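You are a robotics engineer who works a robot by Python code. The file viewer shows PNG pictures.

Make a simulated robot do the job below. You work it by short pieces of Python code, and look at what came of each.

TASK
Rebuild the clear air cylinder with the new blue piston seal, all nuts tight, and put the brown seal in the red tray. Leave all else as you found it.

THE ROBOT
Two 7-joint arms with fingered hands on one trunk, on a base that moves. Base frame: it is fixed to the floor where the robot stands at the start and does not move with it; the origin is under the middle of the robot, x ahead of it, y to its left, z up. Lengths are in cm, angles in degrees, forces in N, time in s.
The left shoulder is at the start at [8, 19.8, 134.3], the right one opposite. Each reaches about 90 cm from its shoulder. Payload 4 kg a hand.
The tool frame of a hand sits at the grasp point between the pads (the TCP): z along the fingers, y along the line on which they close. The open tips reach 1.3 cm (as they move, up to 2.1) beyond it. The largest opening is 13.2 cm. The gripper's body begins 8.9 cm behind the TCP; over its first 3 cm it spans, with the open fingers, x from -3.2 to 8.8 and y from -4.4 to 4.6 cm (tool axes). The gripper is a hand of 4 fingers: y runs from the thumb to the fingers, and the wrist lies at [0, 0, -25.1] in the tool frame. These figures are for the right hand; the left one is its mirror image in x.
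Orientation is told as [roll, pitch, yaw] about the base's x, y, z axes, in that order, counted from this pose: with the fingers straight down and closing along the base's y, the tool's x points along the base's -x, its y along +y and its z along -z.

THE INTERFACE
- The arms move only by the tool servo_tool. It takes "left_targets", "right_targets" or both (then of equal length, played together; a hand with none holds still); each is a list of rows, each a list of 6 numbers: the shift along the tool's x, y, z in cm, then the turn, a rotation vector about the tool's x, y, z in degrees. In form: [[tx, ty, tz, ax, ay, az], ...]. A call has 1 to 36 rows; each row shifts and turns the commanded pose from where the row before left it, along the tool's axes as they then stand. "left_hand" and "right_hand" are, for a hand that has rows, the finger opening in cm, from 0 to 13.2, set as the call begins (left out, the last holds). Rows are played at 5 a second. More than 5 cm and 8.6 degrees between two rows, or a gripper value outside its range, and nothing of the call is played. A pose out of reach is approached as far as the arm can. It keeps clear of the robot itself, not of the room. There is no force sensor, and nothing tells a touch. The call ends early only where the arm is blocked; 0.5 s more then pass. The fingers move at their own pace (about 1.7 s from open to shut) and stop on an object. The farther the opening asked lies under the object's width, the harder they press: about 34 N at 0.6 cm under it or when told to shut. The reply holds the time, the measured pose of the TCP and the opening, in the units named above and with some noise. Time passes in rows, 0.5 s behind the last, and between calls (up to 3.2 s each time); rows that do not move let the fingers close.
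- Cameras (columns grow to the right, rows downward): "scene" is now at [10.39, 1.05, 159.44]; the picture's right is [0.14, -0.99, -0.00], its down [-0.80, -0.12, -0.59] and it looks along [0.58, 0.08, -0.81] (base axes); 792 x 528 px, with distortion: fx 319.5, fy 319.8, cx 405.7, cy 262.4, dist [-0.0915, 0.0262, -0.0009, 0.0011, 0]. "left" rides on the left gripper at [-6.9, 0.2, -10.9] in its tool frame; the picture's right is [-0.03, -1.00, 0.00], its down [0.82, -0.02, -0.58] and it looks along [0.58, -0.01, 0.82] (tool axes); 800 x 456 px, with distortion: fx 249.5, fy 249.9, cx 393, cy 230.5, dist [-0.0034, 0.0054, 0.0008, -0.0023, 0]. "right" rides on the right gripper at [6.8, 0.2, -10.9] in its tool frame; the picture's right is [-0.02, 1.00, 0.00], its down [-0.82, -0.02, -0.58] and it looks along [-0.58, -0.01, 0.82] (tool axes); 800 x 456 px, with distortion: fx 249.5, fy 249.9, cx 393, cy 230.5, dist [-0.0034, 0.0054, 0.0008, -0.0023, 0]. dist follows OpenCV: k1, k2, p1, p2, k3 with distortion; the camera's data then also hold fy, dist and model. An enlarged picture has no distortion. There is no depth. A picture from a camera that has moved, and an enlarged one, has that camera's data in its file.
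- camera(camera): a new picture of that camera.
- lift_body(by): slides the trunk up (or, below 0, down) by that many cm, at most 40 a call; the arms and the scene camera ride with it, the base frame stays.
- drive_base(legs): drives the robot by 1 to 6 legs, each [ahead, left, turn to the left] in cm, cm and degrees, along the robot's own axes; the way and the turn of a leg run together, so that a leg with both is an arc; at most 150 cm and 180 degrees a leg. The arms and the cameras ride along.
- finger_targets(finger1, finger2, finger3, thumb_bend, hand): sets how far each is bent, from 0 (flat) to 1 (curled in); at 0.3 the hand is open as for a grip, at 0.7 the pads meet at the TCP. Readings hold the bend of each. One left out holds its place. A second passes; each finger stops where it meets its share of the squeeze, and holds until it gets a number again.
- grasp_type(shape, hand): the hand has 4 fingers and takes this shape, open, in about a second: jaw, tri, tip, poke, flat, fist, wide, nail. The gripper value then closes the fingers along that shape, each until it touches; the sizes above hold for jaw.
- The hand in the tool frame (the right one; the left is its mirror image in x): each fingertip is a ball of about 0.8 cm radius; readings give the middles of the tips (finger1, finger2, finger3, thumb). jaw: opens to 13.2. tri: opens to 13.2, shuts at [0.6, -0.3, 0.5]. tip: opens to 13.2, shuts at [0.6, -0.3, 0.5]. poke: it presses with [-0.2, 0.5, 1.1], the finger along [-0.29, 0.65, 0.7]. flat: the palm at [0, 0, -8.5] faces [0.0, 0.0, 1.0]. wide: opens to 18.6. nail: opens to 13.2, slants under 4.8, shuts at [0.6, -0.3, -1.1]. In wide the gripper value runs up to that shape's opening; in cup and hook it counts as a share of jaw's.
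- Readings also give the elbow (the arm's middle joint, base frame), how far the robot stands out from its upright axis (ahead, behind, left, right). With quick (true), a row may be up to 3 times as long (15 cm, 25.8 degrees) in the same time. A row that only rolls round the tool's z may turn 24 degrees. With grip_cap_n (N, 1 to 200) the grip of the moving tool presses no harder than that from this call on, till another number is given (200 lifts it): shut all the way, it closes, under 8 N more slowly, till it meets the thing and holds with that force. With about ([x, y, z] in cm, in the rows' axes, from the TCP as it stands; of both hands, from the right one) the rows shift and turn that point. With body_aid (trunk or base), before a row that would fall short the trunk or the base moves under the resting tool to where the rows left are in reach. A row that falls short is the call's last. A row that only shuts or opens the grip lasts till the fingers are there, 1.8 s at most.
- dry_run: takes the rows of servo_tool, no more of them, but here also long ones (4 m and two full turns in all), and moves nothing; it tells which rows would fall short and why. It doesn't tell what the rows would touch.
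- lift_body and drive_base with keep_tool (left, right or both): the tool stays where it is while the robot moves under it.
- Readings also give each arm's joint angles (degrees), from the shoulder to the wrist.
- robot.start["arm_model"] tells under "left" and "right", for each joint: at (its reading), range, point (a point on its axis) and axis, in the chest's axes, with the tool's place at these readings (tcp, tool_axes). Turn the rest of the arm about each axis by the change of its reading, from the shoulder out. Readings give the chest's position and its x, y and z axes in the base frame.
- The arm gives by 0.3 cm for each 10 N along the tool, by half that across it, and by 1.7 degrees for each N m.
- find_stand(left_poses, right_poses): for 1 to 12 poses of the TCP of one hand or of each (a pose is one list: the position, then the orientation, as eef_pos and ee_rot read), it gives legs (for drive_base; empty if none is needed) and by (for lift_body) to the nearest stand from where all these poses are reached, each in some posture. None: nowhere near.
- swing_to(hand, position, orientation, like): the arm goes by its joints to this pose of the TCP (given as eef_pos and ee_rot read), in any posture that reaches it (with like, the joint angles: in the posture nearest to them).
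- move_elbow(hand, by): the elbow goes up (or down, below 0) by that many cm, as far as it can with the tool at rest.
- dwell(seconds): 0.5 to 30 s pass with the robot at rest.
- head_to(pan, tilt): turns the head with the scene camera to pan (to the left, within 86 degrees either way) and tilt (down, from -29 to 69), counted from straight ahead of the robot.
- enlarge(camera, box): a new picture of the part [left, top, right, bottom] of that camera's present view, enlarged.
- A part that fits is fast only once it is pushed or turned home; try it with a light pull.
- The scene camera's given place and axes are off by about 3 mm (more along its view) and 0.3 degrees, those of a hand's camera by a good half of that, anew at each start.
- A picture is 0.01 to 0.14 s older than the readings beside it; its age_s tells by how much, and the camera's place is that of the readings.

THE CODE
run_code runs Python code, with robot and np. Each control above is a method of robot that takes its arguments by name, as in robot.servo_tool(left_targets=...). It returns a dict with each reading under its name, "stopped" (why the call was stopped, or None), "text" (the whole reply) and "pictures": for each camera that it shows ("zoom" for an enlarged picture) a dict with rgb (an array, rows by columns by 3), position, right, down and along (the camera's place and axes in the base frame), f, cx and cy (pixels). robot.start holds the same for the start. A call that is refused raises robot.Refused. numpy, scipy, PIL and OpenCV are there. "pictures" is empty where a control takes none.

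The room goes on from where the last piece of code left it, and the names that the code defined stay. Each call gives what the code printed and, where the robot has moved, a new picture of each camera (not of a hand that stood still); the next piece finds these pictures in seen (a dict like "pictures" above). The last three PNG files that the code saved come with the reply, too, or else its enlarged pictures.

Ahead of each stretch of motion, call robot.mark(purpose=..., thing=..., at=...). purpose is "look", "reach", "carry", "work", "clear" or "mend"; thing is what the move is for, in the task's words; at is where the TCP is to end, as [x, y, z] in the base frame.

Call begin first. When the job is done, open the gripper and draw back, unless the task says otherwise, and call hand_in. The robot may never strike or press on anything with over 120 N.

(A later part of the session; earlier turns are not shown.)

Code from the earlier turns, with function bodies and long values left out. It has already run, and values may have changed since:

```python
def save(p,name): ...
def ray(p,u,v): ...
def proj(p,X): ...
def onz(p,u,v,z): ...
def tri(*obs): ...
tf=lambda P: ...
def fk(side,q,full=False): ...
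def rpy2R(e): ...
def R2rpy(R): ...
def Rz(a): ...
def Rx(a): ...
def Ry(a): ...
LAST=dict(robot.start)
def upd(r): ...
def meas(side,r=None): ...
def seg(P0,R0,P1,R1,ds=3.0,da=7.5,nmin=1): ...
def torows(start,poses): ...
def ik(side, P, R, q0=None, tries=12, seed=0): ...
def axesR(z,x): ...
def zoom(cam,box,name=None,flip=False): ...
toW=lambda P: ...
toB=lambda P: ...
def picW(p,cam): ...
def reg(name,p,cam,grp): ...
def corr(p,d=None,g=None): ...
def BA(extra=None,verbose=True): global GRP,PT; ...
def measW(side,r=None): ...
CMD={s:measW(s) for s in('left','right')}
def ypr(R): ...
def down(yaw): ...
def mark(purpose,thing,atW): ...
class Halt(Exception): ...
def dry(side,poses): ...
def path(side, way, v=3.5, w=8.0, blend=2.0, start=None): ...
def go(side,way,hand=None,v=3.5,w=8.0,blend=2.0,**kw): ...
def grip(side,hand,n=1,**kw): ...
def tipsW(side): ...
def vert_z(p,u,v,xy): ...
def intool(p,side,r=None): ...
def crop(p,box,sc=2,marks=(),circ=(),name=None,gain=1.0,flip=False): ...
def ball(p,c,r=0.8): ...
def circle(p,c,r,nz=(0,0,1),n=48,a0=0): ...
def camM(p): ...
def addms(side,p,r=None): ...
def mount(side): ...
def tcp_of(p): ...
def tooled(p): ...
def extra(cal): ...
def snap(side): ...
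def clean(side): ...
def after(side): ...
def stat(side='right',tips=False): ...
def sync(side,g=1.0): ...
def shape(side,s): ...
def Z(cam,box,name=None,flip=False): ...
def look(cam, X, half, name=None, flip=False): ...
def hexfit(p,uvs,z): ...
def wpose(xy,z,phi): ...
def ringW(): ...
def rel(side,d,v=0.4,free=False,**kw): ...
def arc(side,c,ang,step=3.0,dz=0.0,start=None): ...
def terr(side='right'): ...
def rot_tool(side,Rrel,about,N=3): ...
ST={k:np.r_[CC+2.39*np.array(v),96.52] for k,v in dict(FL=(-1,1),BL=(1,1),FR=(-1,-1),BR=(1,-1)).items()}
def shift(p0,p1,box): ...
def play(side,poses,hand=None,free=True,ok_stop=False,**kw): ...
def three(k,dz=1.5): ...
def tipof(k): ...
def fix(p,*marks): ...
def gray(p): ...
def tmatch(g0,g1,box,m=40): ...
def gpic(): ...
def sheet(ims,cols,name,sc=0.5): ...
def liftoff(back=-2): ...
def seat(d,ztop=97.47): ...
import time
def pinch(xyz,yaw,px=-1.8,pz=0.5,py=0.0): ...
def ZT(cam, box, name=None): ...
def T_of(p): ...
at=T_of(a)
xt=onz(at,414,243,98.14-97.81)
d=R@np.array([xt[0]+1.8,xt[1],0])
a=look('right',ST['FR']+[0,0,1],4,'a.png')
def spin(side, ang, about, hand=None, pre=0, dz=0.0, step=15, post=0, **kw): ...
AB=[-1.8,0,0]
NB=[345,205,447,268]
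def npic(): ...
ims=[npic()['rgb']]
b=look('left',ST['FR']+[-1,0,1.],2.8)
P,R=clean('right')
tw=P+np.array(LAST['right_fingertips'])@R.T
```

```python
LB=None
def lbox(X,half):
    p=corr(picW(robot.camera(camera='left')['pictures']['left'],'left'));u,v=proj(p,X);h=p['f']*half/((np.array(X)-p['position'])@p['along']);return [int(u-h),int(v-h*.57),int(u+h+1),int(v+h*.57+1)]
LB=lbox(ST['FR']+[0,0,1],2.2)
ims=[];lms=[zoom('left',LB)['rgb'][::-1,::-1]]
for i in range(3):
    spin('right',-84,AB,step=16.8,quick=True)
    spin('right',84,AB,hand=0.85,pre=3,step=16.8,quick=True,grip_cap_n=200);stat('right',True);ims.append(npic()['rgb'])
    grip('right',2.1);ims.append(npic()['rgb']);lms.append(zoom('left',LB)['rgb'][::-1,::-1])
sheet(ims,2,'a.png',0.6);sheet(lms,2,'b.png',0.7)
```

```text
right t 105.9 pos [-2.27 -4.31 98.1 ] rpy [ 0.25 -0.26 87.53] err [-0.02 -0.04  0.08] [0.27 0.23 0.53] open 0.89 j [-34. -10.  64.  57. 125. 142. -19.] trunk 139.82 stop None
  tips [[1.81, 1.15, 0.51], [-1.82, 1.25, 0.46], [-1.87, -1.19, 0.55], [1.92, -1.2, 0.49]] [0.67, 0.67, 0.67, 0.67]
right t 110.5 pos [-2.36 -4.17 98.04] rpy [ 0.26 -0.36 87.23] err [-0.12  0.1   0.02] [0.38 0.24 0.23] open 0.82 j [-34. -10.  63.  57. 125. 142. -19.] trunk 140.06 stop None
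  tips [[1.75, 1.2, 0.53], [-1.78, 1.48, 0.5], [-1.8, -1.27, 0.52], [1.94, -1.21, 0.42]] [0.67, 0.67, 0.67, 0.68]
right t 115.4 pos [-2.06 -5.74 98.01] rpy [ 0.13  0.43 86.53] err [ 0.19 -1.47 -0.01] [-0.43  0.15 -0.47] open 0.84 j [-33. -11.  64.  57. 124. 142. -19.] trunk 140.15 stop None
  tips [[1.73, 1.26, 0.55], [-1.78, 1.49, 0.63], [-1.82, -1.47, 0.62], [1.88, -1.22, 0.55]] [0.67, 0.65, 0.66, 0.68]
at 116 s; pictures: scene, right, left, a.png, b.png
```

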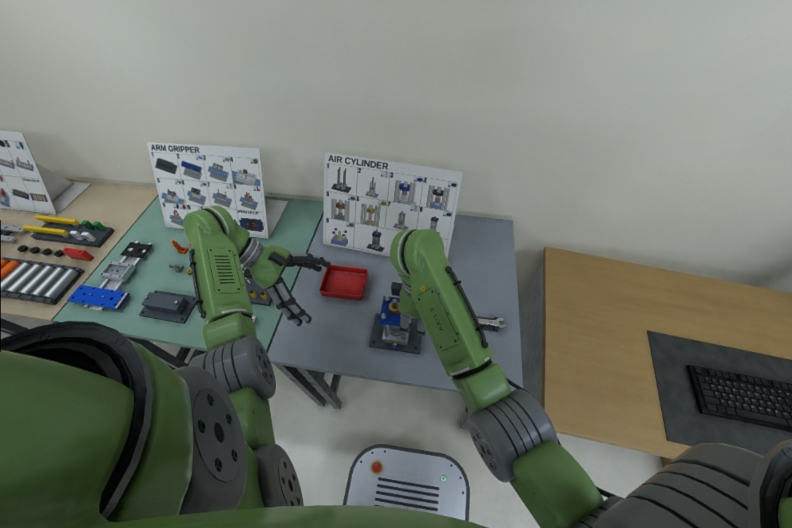

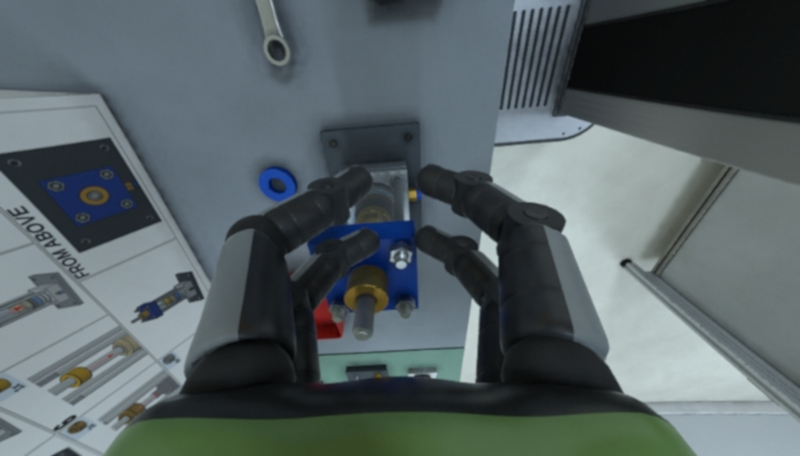

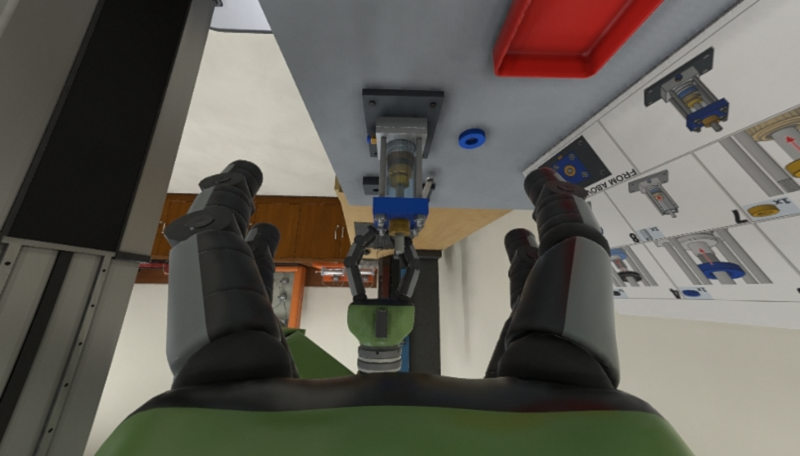

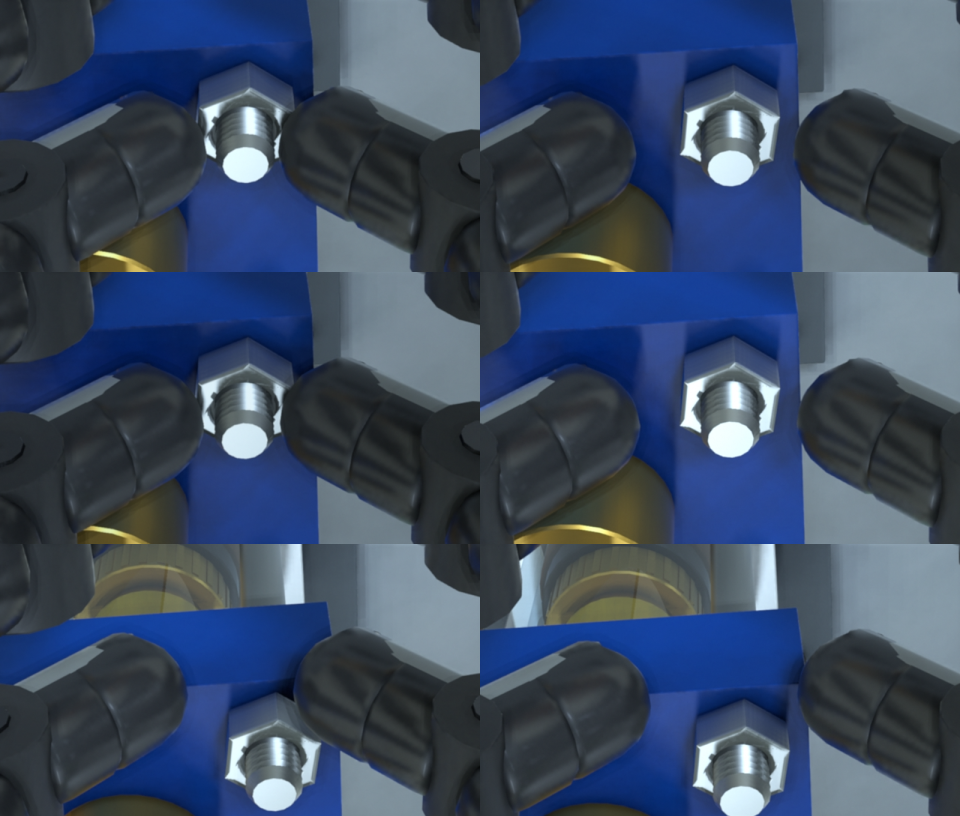

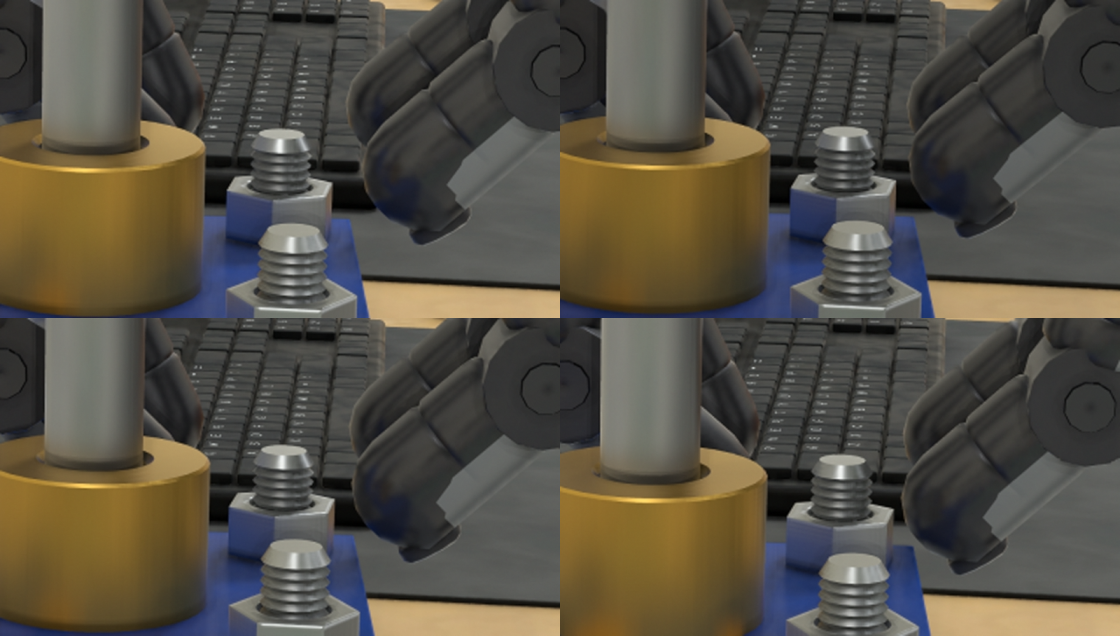

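```python
print(LAST['text']);stat('right',True);snap('left');stat('left')
print(toW(LAST['chest position']))
```

```text
t: 116.4
left_eef_pos: [70.58, 24.32, 102.23]
left_ee_rot: [0.1, 39.9, 58.8]
left_opening: 13.17
left_shape: jaw
left_bend: [0.3, 0.3, 0.3, 0.3]
left_fingertips: [[-1.84, 7.35, 0.48], [1.77, 7.36, 0.53], [1.81, -7.41, 0.51], [-1.84, -7.36, 0.47]]
left_joint angles: [33.6, -11.6, 78.1, 32.4, 142.5, 164.7, -96.3]
left_elbow: [48.51, 37.25, 120.43]
right_eef_pos: [56.56, 3.75, 97.78]
right_ee_rot: [0.0, 0.8, 55.5]
right_opening: 2.04
right_shape: jaw
right_bend: [0.64, 0.64, 0.65, 0.64]
right_fingertips: [[1.73, 1.82, 0.61], [-1.83, 1.94, 0.57], [-1.79, -1.75, 0.42], [1.86, -1.89, 0.51]]
right_joint angles: [-33.4, -10.9, 63.6, 56.5, 123.8, 141.8, -18.8]
right_elbow: [26.84, 3.57, 116.51]
right joints allow a turn about the tool's z of: [210.0, -160.0]
trunk travel left (down, up): [-80.9, 3.1]
robot x, y, heading: [17.86, 24.06, -30.7]
stands out: [53.2, 27.5, 50.0, 30.0]
chest position: [17.9, 23.36, 140.17]
chest axes: [[0.8561, -0.5169, -0.0019], [0.5169, 0.856, 0.0039], [-0.0004, -0.0043, 1.0]]
head pan, tilt: [8.2, 54.0]
right t 116.4 pos [-2.21 -5.73 97.86] rpy [ 0.02  0.83 86.47] err [ 0.03 -1.47 -0.16] [-0.83  0.07 -0.53] open 2.04 j [-33. -11.  64.  56. 124. 142. -19.] trunk 140.17 stop None
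  tips [[1.73, 1.82, 0.61], [-1.83, 1.94, 0.57], [-1.79, -1.75, 0.42], [1.86, -1.89, 0.51]] [0.64, 0.64, 0.65, 0.64]
left t 116.4 pos [ -0.9   19.17 102.15] rpy [ 0.07 39.92 89.79] err [ 0.02 -0.6   0.02] [ 0.16 -0.05 -0.02] open 13.17 j [ 34. -12.  78.  32. 142. 165. -96.] trunk 140.17 stop None
[-45.45  -8.73 140.17]
at 116 s; pictures: none, as the robot has not moved
```

```python
mark('mend','nut',CMD['right'][0]+[0,0,.25])
P,R=CMD['right'];PF=P.copy()
play('right',[(P+d,R) for d in np.array([[0,-.7,0],[0,-1.4,0],[0,-1.6,.15],[0,-1.6,.4],[0,-1.6,.55]])],free=False);stat()
play('right',[(P+d,R) for d in np.array([[0,-1.0,.55],[0,-.4,.5],[0,0,.4],[0,0,.27]])],free=False);stat('right',True);snap('left');stat('left');print(toW(LAST['chest position']))
a=npic();save(a,'a.png');b=zoom('left',LB,'b.png',True);c=look('scene',np.array([0,0,85.]),12,'c.png')
```

```text
right t 117.7 pos [-2.2  -5.93 98.55] rpy [ 0.1  -0.17 87.33] err [ 0.05 -0.06 -0.02] [0.18 0.09 0.33] open 2.0 j [-32. -13.  66.  58. 124. 143. -22.] trunk 140.17 stop None
right t 118.8 pos [-2.23 -4.27 98.42] rpy [ 0.16 -0.19 87.32] err [0.02 0.   0.13] [0.2  0.15 0.32] open 2.0 j [-34. -10.  64.  57. 125. 142. -19.] trunk 140.17 stop None
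  tips [[1.73, 1.82, 0.61], [-1.83, 1.94, 0.57], [-1.81, -1.8, 0.52], [1.86, -1.89, 0.51]] [0.64, 0.64, 0.64, 0.64]
left t 118.8 pos [ -0.81  19.69 102.06] rpy [ 0.06 40.08 89.84] err [ 0.1  -0.07 -0.07] [-0.01 -0.06  0.03] open 13.17 j [ 34. -12.  78.  33. 142. 165. -96.] trunk 140.17 stop None
[-45.51  -8.07 140.17]
at 119 s; pictures: scene, right, left, a.png, b.png, c.png
```

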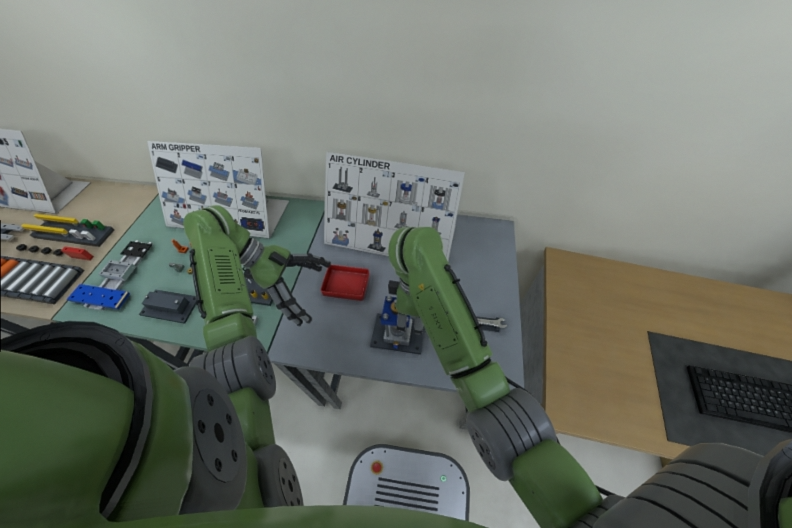

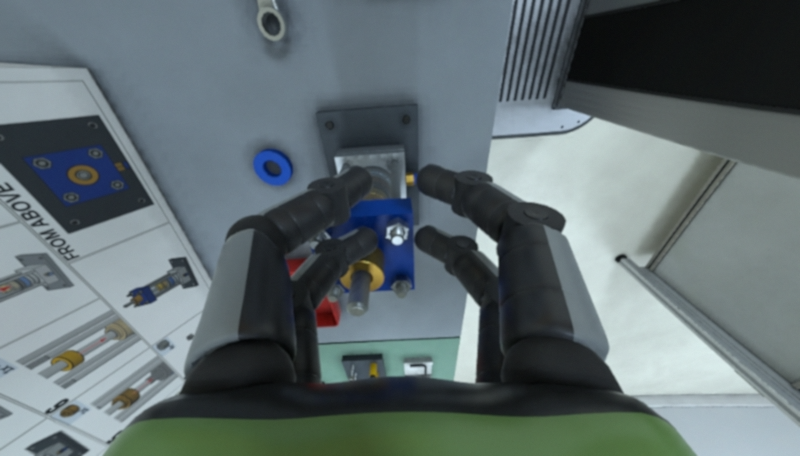

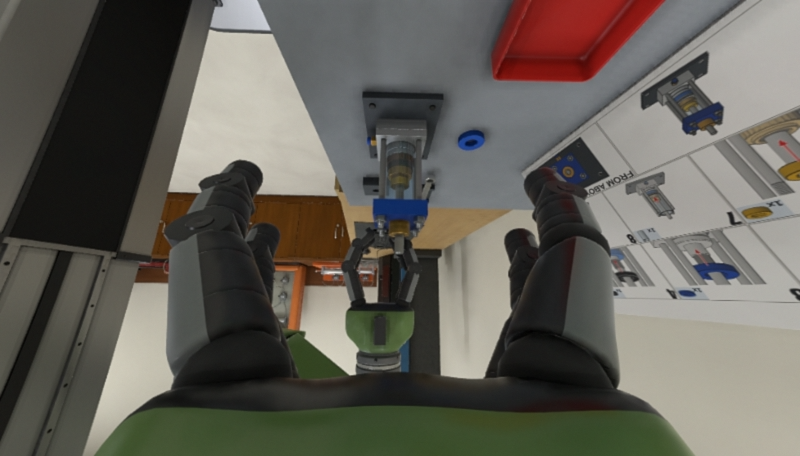

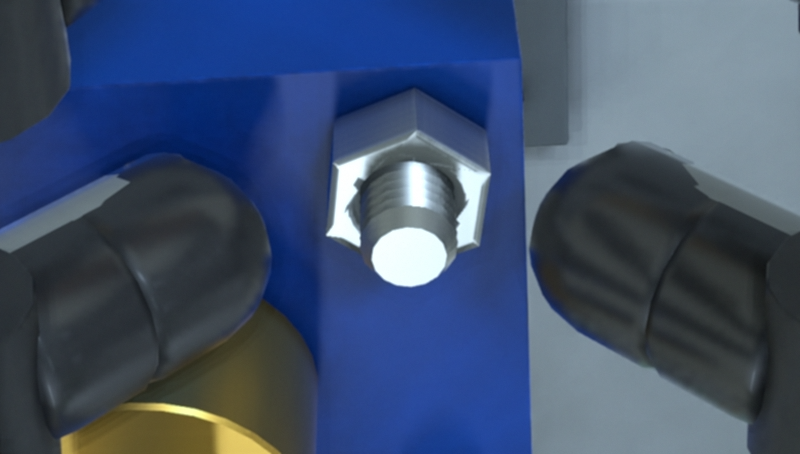

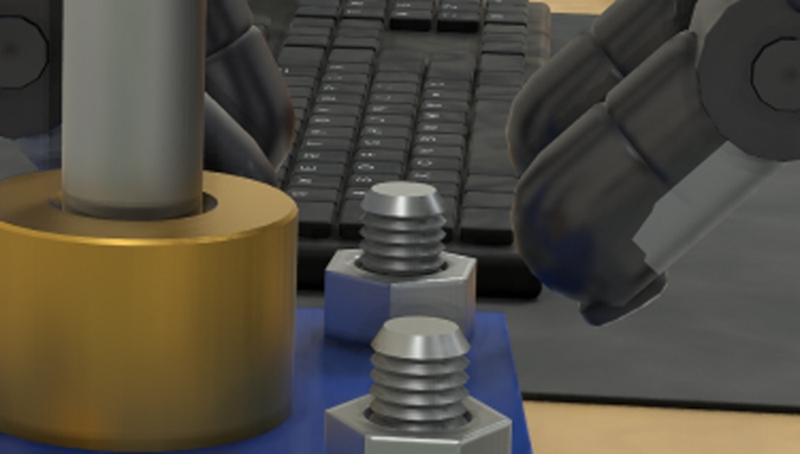

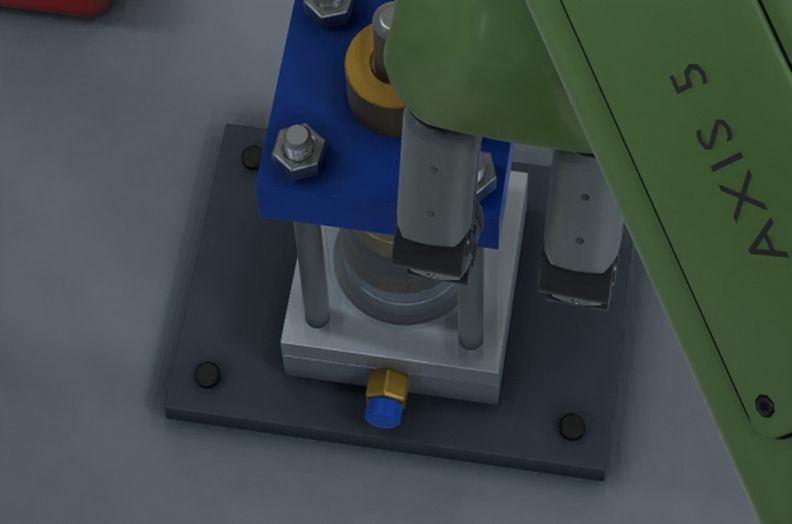

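```python
def check(lim=0.45):
    P,R=clean('right');P2,_=measW('right');e=(P+P2)/2-CMD['right'][0]
    if np.linalg.norm(e)>lim: stat('right',True);raise Halt('hand held back %s'%e)
    return e
def yaw_now(side='right'): return ypr(CMD[side][1])[2]
def wrap(a): return (a+180)%360-180
def stroke(mid,S,AB,dz=0.0,close=0.85,opn=2.0,sgn=1,pre=2):
    # open and swing back to mid-sgn*S/2, then pinch and turn by sgn*S
    back=wrap(mid-sgn*S/2-yaw_now())
    if abs(back)>0.5 or abs(dz)>1e-6:
        spin('right',back,AB,hand=opn,pre=1,step=19.5,quick=True,dz=dz*0.3);e1=check()
    else: e1=np.zeros(3)
    spin('right',sgn*S,AB,hand=close,pre=pre,step=19.5,quick=True,dz=dz*0.7);e2=check()
    return e1,e2
mark('work','nut',CMD['right'][0])
t0=time.time()
ims=[];lms=[]
for i in range(6):
    e=stroke(45,96,AB,dz=0.0 if i<2 else 0.04);print(i,e,np.array(LAST['right_fingertips'])[1:3,1],LAST['t'])
    ims.append(npic()['rgb']);lms.append(zoom('left',LB)['rgb'][::-1,::-1])
sheet(ims,2,'a.png',0.6);sheet(lms,2,'b.png',0.7);print(time.time()-t0)
```

```text
0 (array([-0.03,  0.09,  0.07]), array([-0.09,  0.05,  0.05])) [ 1.22 -1.23] 122.6
1 (array([-0.04, -0.04,  0.05]), array([0.03, 0.02, 0.14])) [ 1.25 -1.23] 127.0
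2 (array([-0.06,  0.  ,  0.03]), array([ 0.02, -0.15,  0.1 ])) [ 1.37 -1.21] 131.4
3 (array([-0.1 , -0.01,  0.07]), array([-0.04,  0.05,  0.11])) [ 1.2  -1.29] 135.6
4 (array([-0.07,  0.07,  0.1 ]), array([0.  , 0.01, 0.1 ])) [ 1.32 -1.2 ] 140.0
5 (array([0.01, 0.06, 0.1 ]), array([-0.06, -0.06,  0.16])) [ 1.19 -1.37] 144.2
37.24172377586365
at 144 s; pictures: scene, right, a.png, b.png
```

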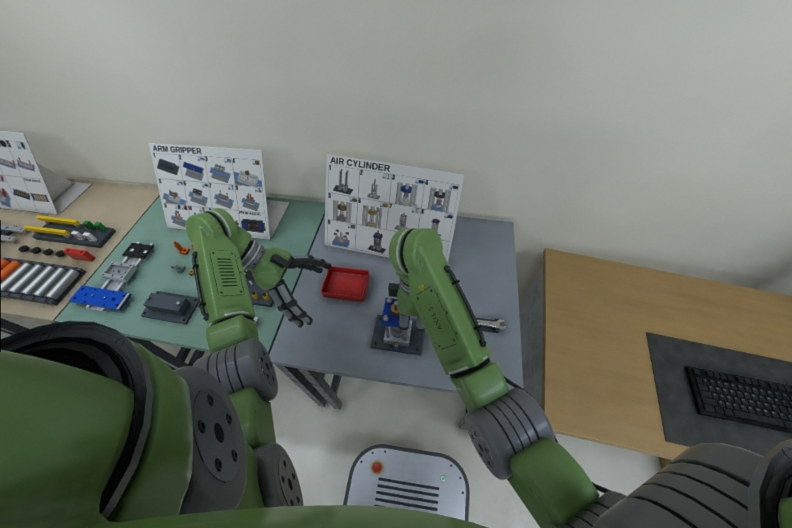

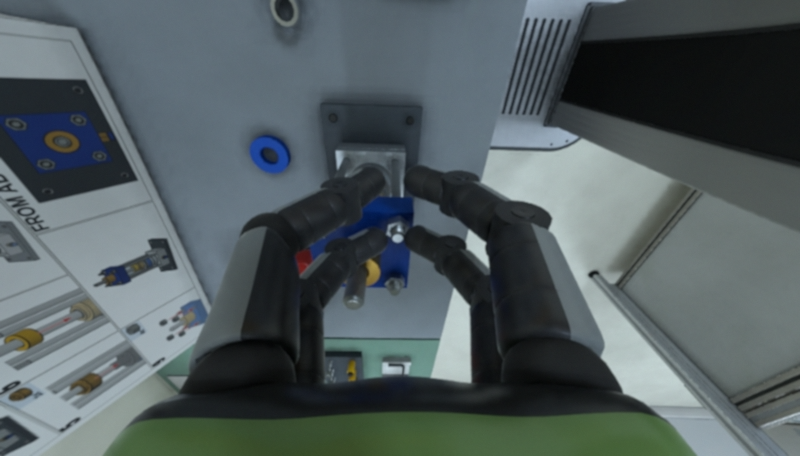

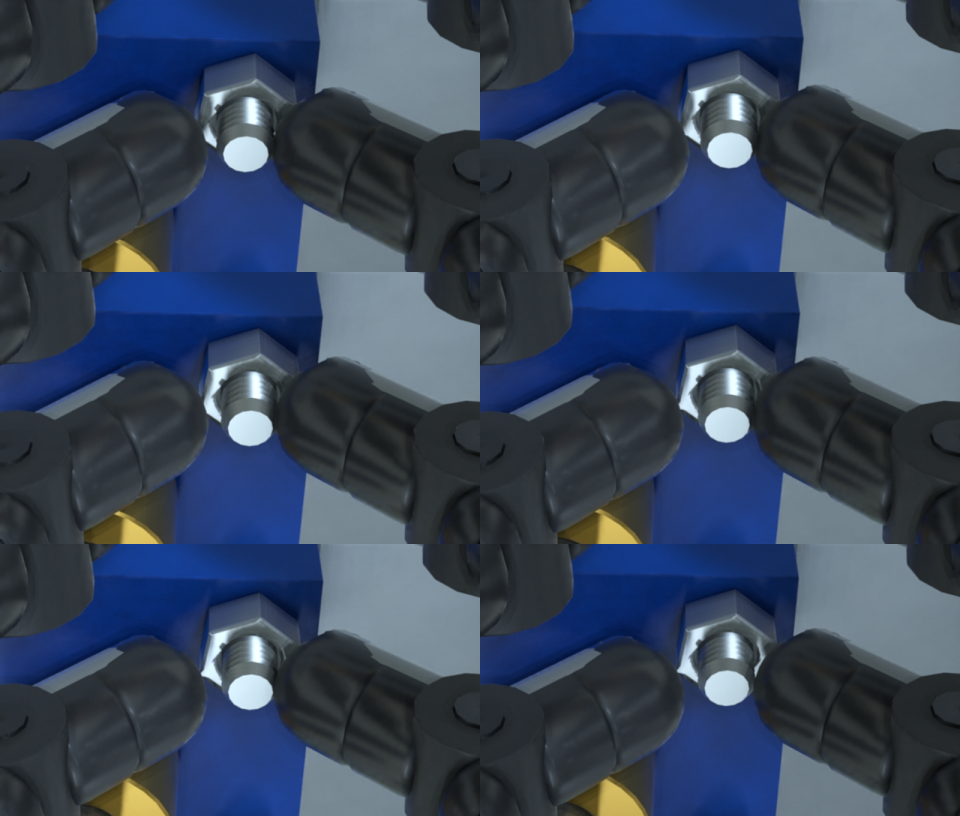

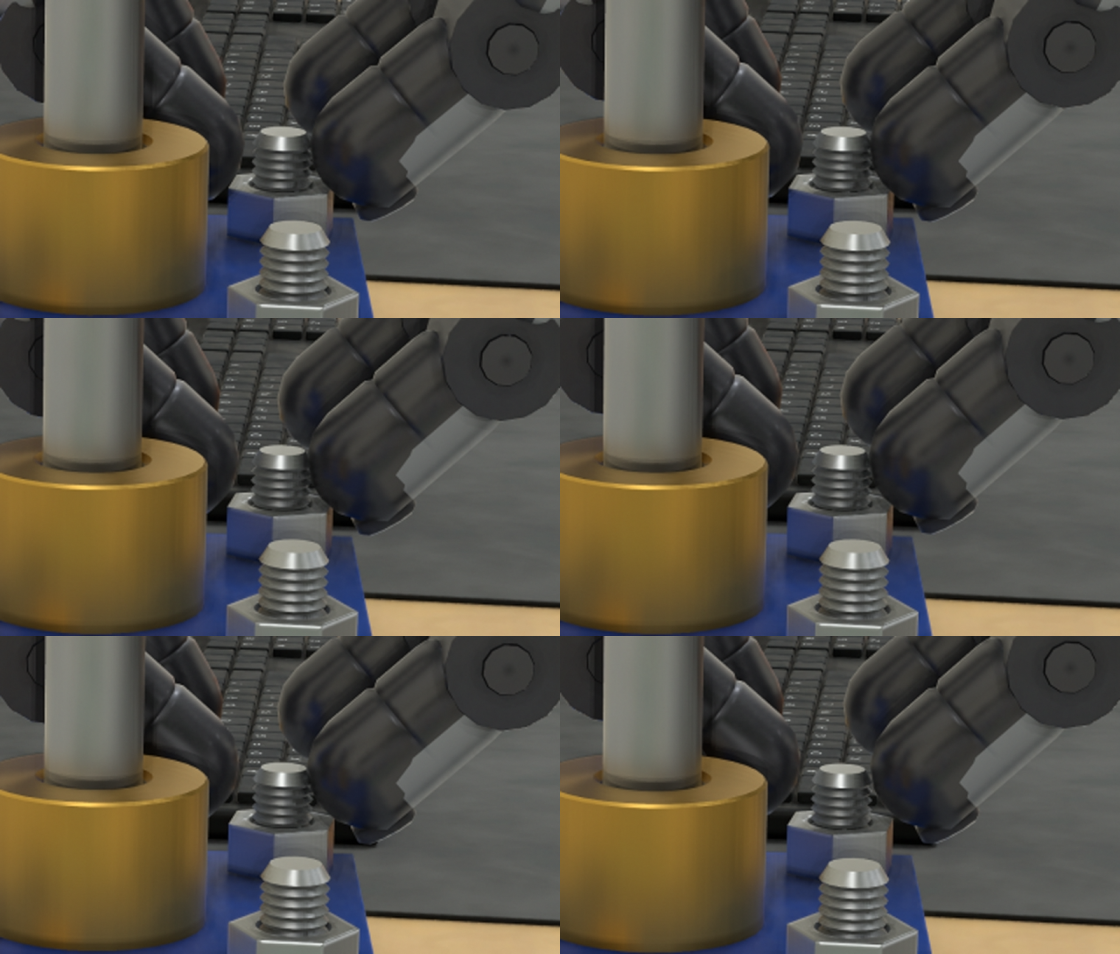

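```python
b=zoom('left',LB);print(LB,b['f'],b['rgb'].shape)
crop(b,(250,100,650,400),2.6,name='a.png',flip=True,gain=1.4)
c=look('left',np.array([0,0,97.5]),4.2,'b.png',True)
a=npic();crop(a,(200,50,620,350),2.4,name='c.png',gain=1.2);stat('right',True)
```

```text
[366, 224, 398, 243] 3907.2 (454, 800, 3)
right t 144.2 pos [-2.09 -4.36 98.64] rpy [ 0.08 -0.27 93.23] err [-0.03 -0.09  0.19] [0.26 0.1  0.23] open 0.84 j [-34.  -9.  61.  59. 125. 142. -25.] trunk 140.82 stop None
  tips [[1.76, 1.24, 0.51], [-1.8, 1.19, 0.63], [-1.85, -1.37, 0.54], [1.75, -1.26, 0.52]] [0.68, 0.67, 0.67, 0.68]
at 144 s; pictures: a.png, b.png, c.png
```

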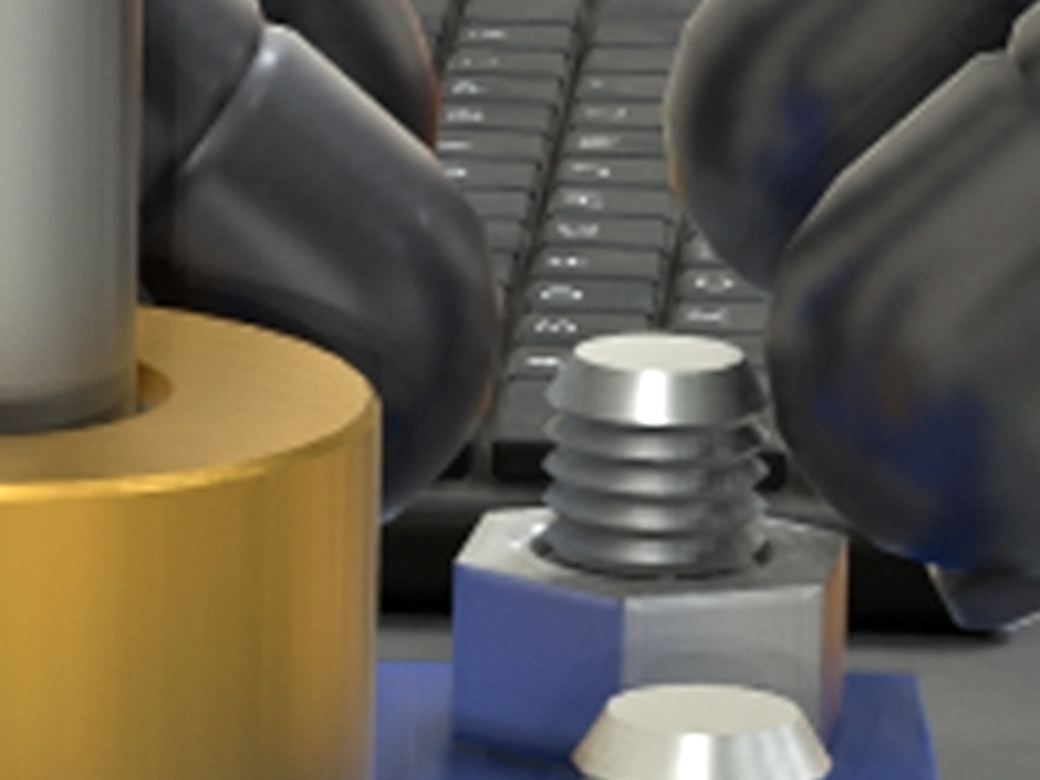

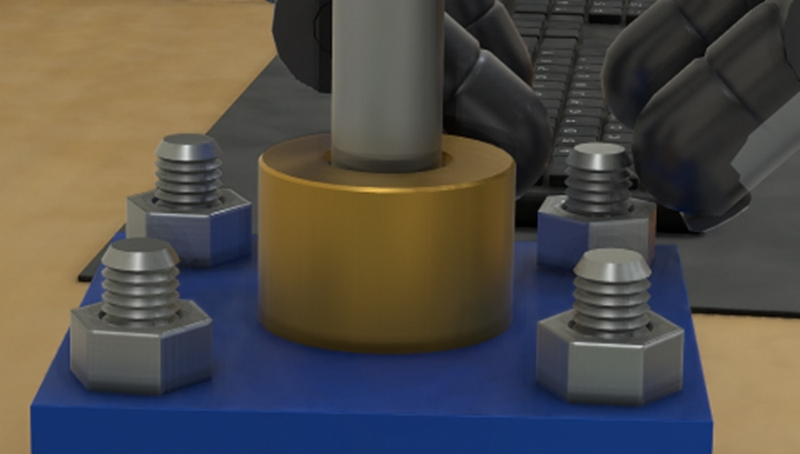

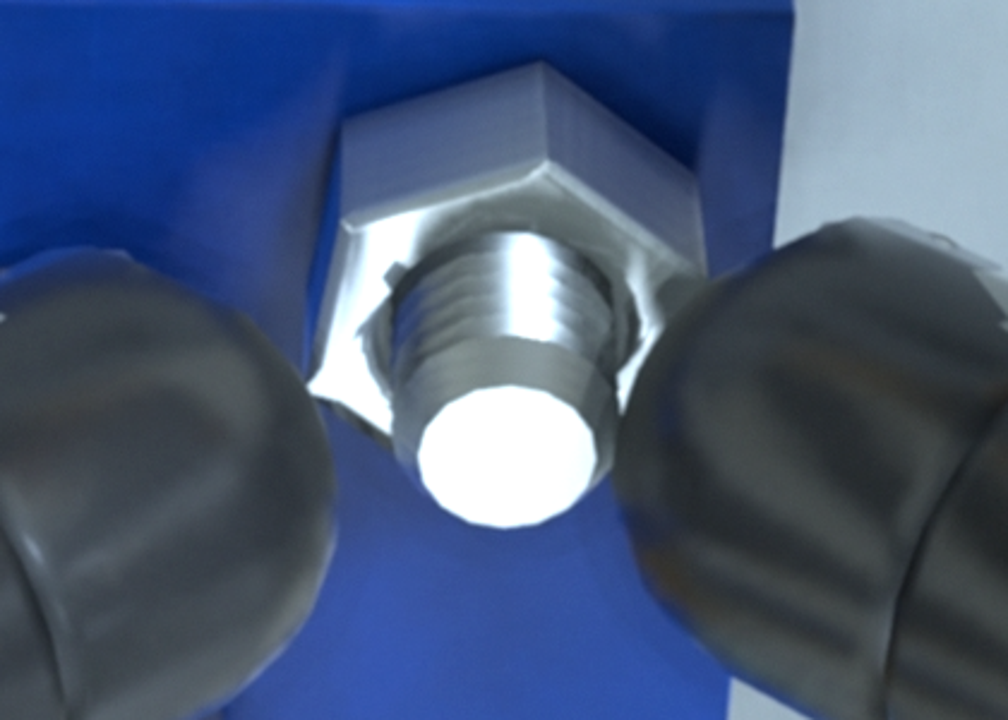

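```python
def both(side='right'):
    P,R=clean(side);P2,_=measW(side);return (P+P2)/2
def syncp(g,side='right',axes=(1,1,1)):
    P,R=CMD[side];CMD[side]=(P+g*(both(side)-P)*np.array(axes),R)
CMD['right']=(CMD['right'][0]+[-0.04,0,0.13],CMD['right'][1])
def pivot(): 
    P,R=CMD['right'];return P+R@np.array(AB,float)
print(pivot(),ST['FR'])
mark('mend','nut',CMD['right'][0]-[0,0,.25])
spin('right',-96,AB,hand=2.0,pre=1,step=19.5,quick=True,dz=98.33-CMD['right'][0][2]);print(check(),both());ims=[npic()['rgb']]
mark('work','nut',CMD['right'][0])
grip('right',0.45);print(check(),LAST['right_fingertips']);ims.append(npic()['rgb'])
spin('right',96,AB,step=19.5,quick=True);print(check(),LAST['right_fingertips']);ims.append(npic()['rgb'])
b=zoom('left',LB);crop(b,(200,60,650,400),2,name='b.png',flip=True,gain=1.4)
sheet(ims,2,'a.png',0.7)
```

```text
[-2.19 -2.47 98.58] [-2.35 -2.65 96.52]
[0.01 0.04 0.02] [-3.98 -2.34 98.35]
[0.04 0.01 0.1 ] [[1.85, 1.05, 0.48], [-1.86, 1.01, 0.45], [-1.78, -1.11, 0.61], [1.81, -1.01, 0.49]]
[-0.09 -0.06  0.01] [[1.85, 1.05, 0.48], [-1.81, 1.09, 0.62], [-1.85, -0.97, 0.45], [1.81, -1.01, 0.49]]
at 149 s; pictures: scene, right, b.png, a.png
```

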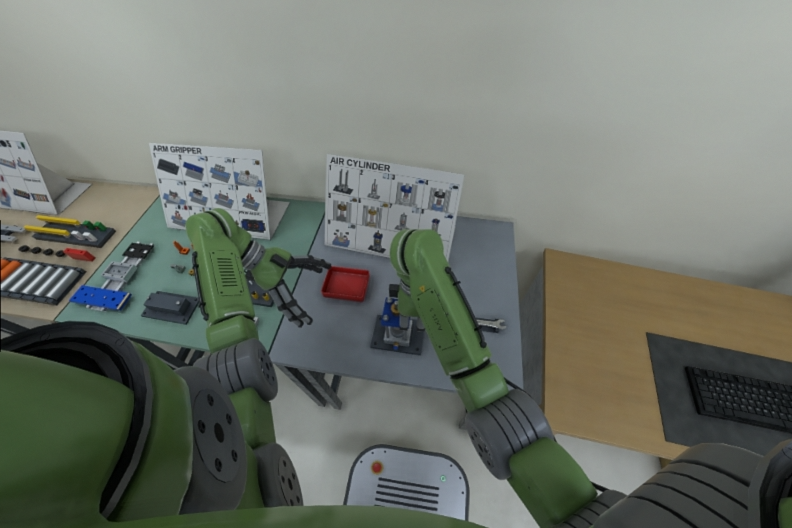

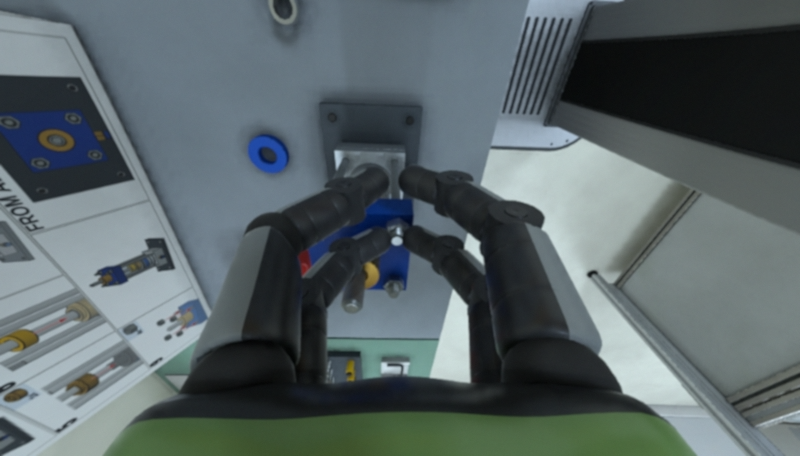

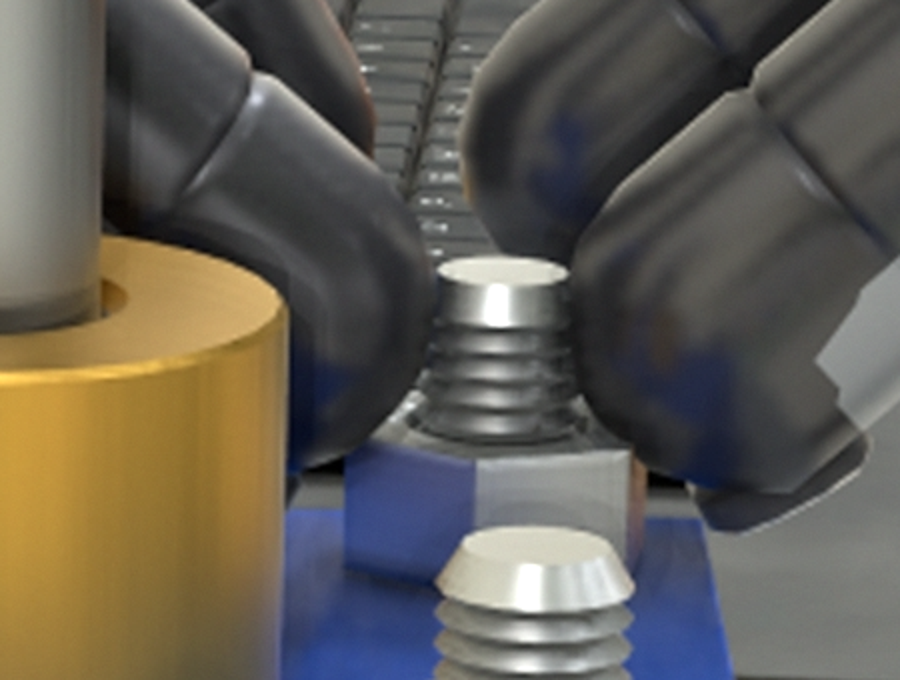

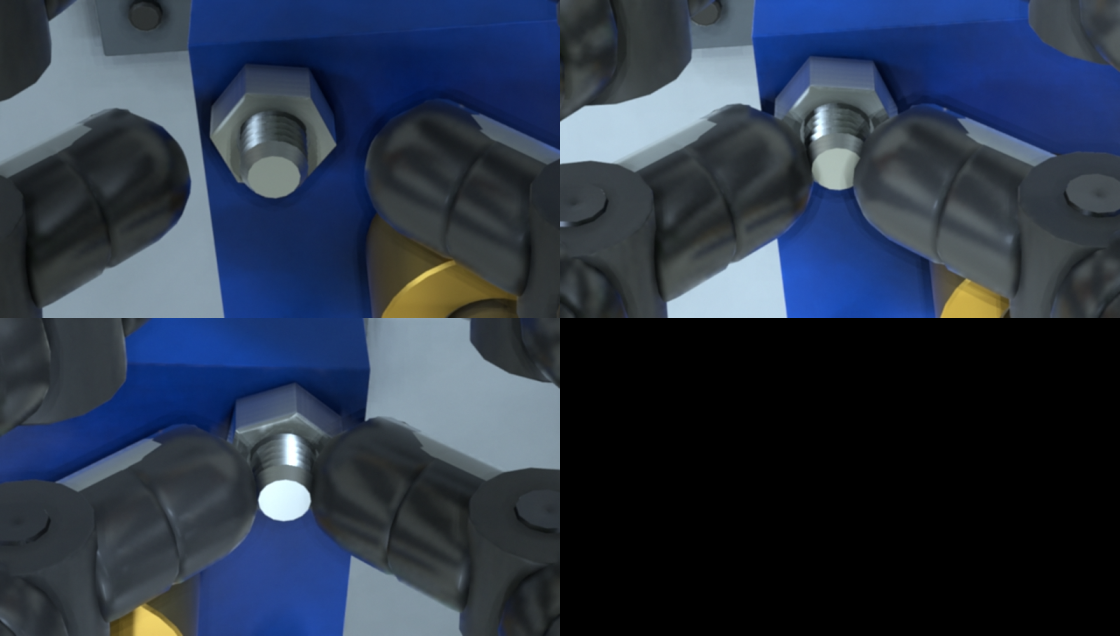

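```python
def zspin(ang,z,hand=None,pre=0,prez=False,step=19.5,post=0,**kw):
    # turn about the pinch axis; go to height z during the waiting rows (prez) or during the turn
    P,R=CMD['right'];dz=z-P[2];N=max(1,int(np.ceil(abs(ang)/step-1e-9)))
    if prez and pre: rows=[[0,0,-dz/pre,0,0,0]]*pre+[[0,0,0,0,0,-ang/N]]*N
    else: rows=[[0.]*6]*pre+[[0,0,-dz/N,0,0,-ang/N]]*N
    a={'right_targets':[[float(x) for x in r] for r in rows]+[[0.]*6]*post}
    if hand is not None: a['right_hand']=float(hand)
    r=upd(robot.servo_tool(**a,about=[float(x) for x in AB],quick=True,**kw))
    c=P+R@np.array(AB,float)-dz*R[:,2];R=R@Rz(-ang);CMD['right']=(c-R@np.array(AB,float),R);after('right')
    if r['stopped']: print('STOPPED',r['stopped']);stat('right');sync('right');raise Halt(r['stopped'])
zspin(-96,98.36,hand=2.0,pre=1,prez=True);print(check(),both());ims=[npic()['rgb']]
grip('right',0.0);print(check(),LAST['right_fingertips'],LAST['right_opening']);ims.append(npic()['rgb'])
zspin(96,98.14,pre=1,prez=True);print(check(),LAST['right_fingertips']);ims.append(npic()['rgb'])
b=zoom('left',LB);crop(b,(200,60,650,400),2,name='b.png',flip=True,gain=1.4)
sheet(ims,2,'a.png',0.7)
```

```text
[ 0.02  0.01 -0.01] [-3.97 -2.36 98.35]
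[0.07 0.03 0.02] [[1.86, 0.48, 0.54], [-1.76, 0.82, 0.46], [-1.79, -0.93, 0.52], [1.85, -0.73, 0.52]] 0.12
right t 154.0 pos [-2.34 -4.03 98.42] rpy [ 0.22 -0.94 93.09] err [-0.24  0.24  0.28] [0.93 0.27 0.09] open 0.0 j [-33.  -8.  58.  61. 126. 142. -24.] trunk 141.24 stop None
  tips [[1.77, 0.35, 0.56], [-1.8, 0.64, 0.47], [-1.77, -0.82, 0.5], [1.75, -0.65, 0.4]] [0.72, 0.7, 0.7, 0.71]
Traceback (most recent call last):
  File "code67", line 14, in <module>
    zspin(96,98.14,pre=1,prez=True);print(check(),LAST['right_fingertips']);ims.append(npic()['rgb'])
                                          ~~~~~^^
  File "code64", line 4, in check
    if np.linalg.norm(e)>lim: stat('right',True);raise Halt('hand held back %s'%e)
                                                 ^^^^^^^^^^^^^^^^^^^^^^^^^^^^^^^^^
Halt: hand held back [-0.19  0.31  0.33]
at 154 s; pictures: scene, right, 475_zoom.png, 478_zoom.png
```

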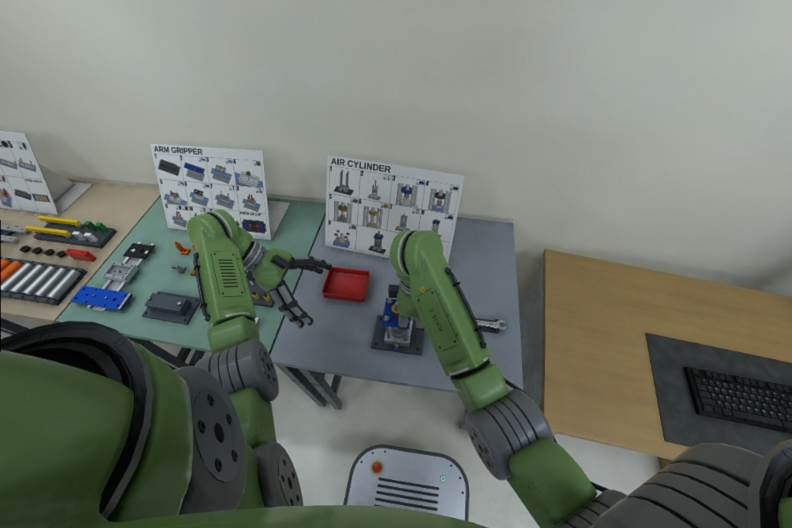

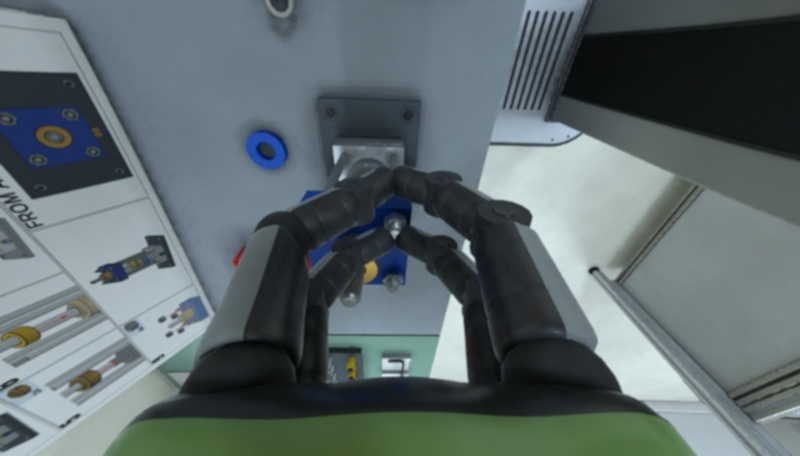

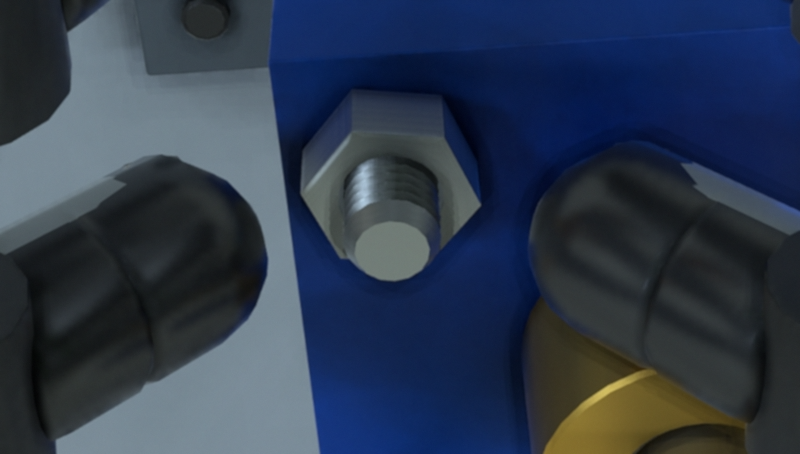

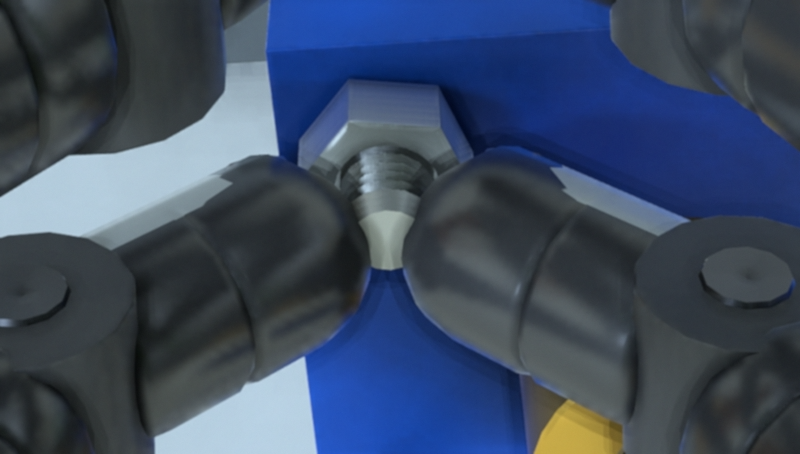

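```python
a=npic();save(a,'a.png');b=zoom('left',LB);crop(b,(200,60,650,400),2,name='b.png',flip=True,gain=1.4)
```

```text
at 154 s; pictures: a.png, b.png
```

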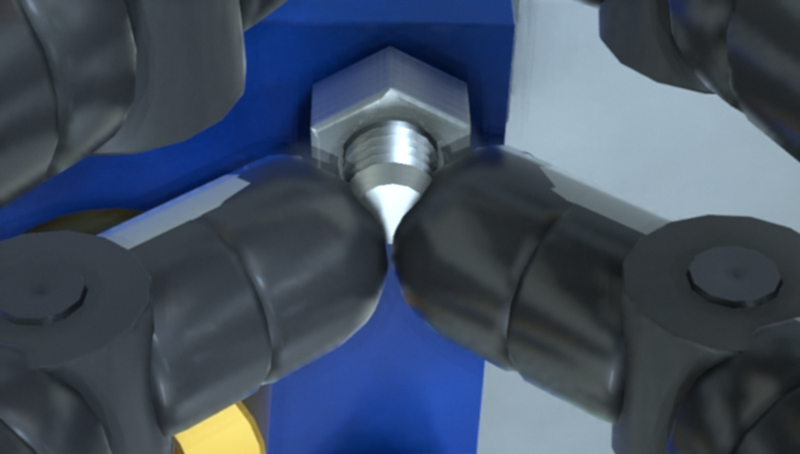

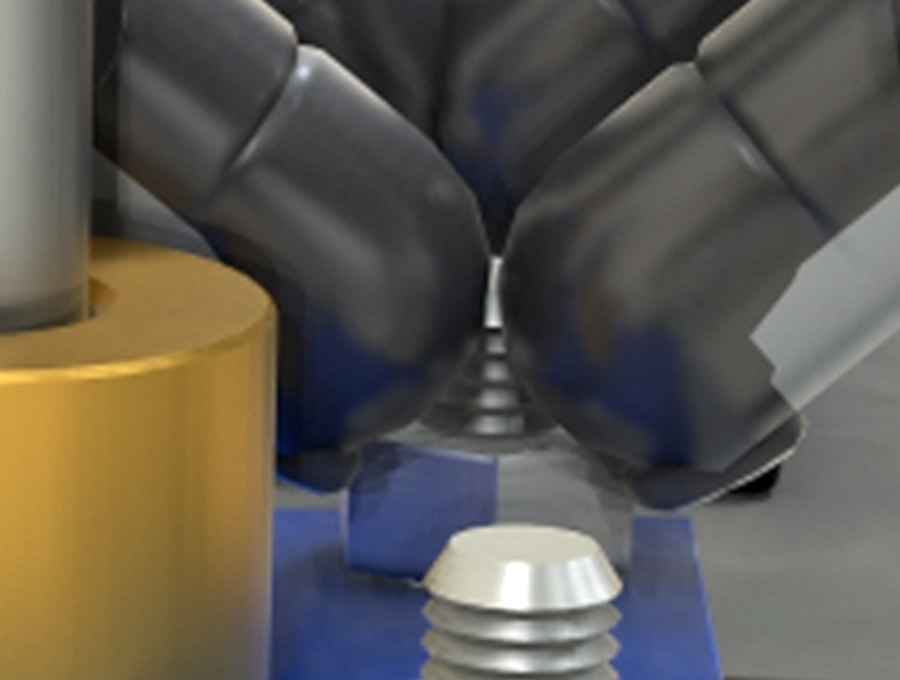

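```python
mark('mend','nut',CMD['right'][0]+[0,0,-1.3])
zspin(-48,99.8,hand=2.0,pre=2,prez=True);print(check(),both())
shape('right','nail')
zspin(0,99.0,hand=1.5,pre=7);stat('right',True)
zspin(45,98.2,step=9);stat('right',True)
b=look('left',ST['FR']+[0,0,2.5],6,'b.png',True);a=npic();save(a,'a.png')
P,R=clean('right');tw=P+np.array(LAST['right_fingertips'])@R.T;print(tw)
crop(b,(0,0,800,454),1.5,marks=[proj(b,tipof('FR')),proj(b,tipof('BR'))],circ=[ball(b,tw[1]),ball(b,tw[2])],name='c.png',flip=True,gain=1.5)
```

```text
[-0.03 -0.08 -0.06] [-3.49 -3.82 99.74]
right t 160.7 pos [-3.53 -3.9  98.96] rpy [ 0.17  0.22 45.14] err [-0.06 -0.16 -0.04] [-0.03  0.27  0.14] open 1.49 j [-35.  -7.  51.  70. 118. 151.  18.] trunk 141.19 stop None
  tips [[1.84, 1.5, -1.08], [-1.72, 1.49, -1.05], [-1.76, -1.47, -1.06], [1.81, -1.57, -1.03]] [0.71, 0.71, 0.71, 0.55]
right t 162.2 pos [-2.12 -4.32 98.13] rpy [ 0.14 -0.06 90.21] err [ 0.07 -0.05 -0.07] [0.06 0.14 0.21] open 1.49 j [-34.  -8.  56.  62. 124. 143. -22.] trunk 141.19 stop None
  tips [[1.84, 1.5, -1.08], [-1.72, 1.49, -1.05], [-1.76, -1.47, -1.06], [1.81, -1.57, -1.03]] [0.71, 0.71, 0.71, 0.55]
[[-3.61 -6.17 99.21]
 [-3.62 -2.61 99.19]
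 [-0.66 -2.56 99.19]
 [-0.54 -6.13 99.16]]
at 162 s; pictures: scene, right, b.png, a.png, c.png
```

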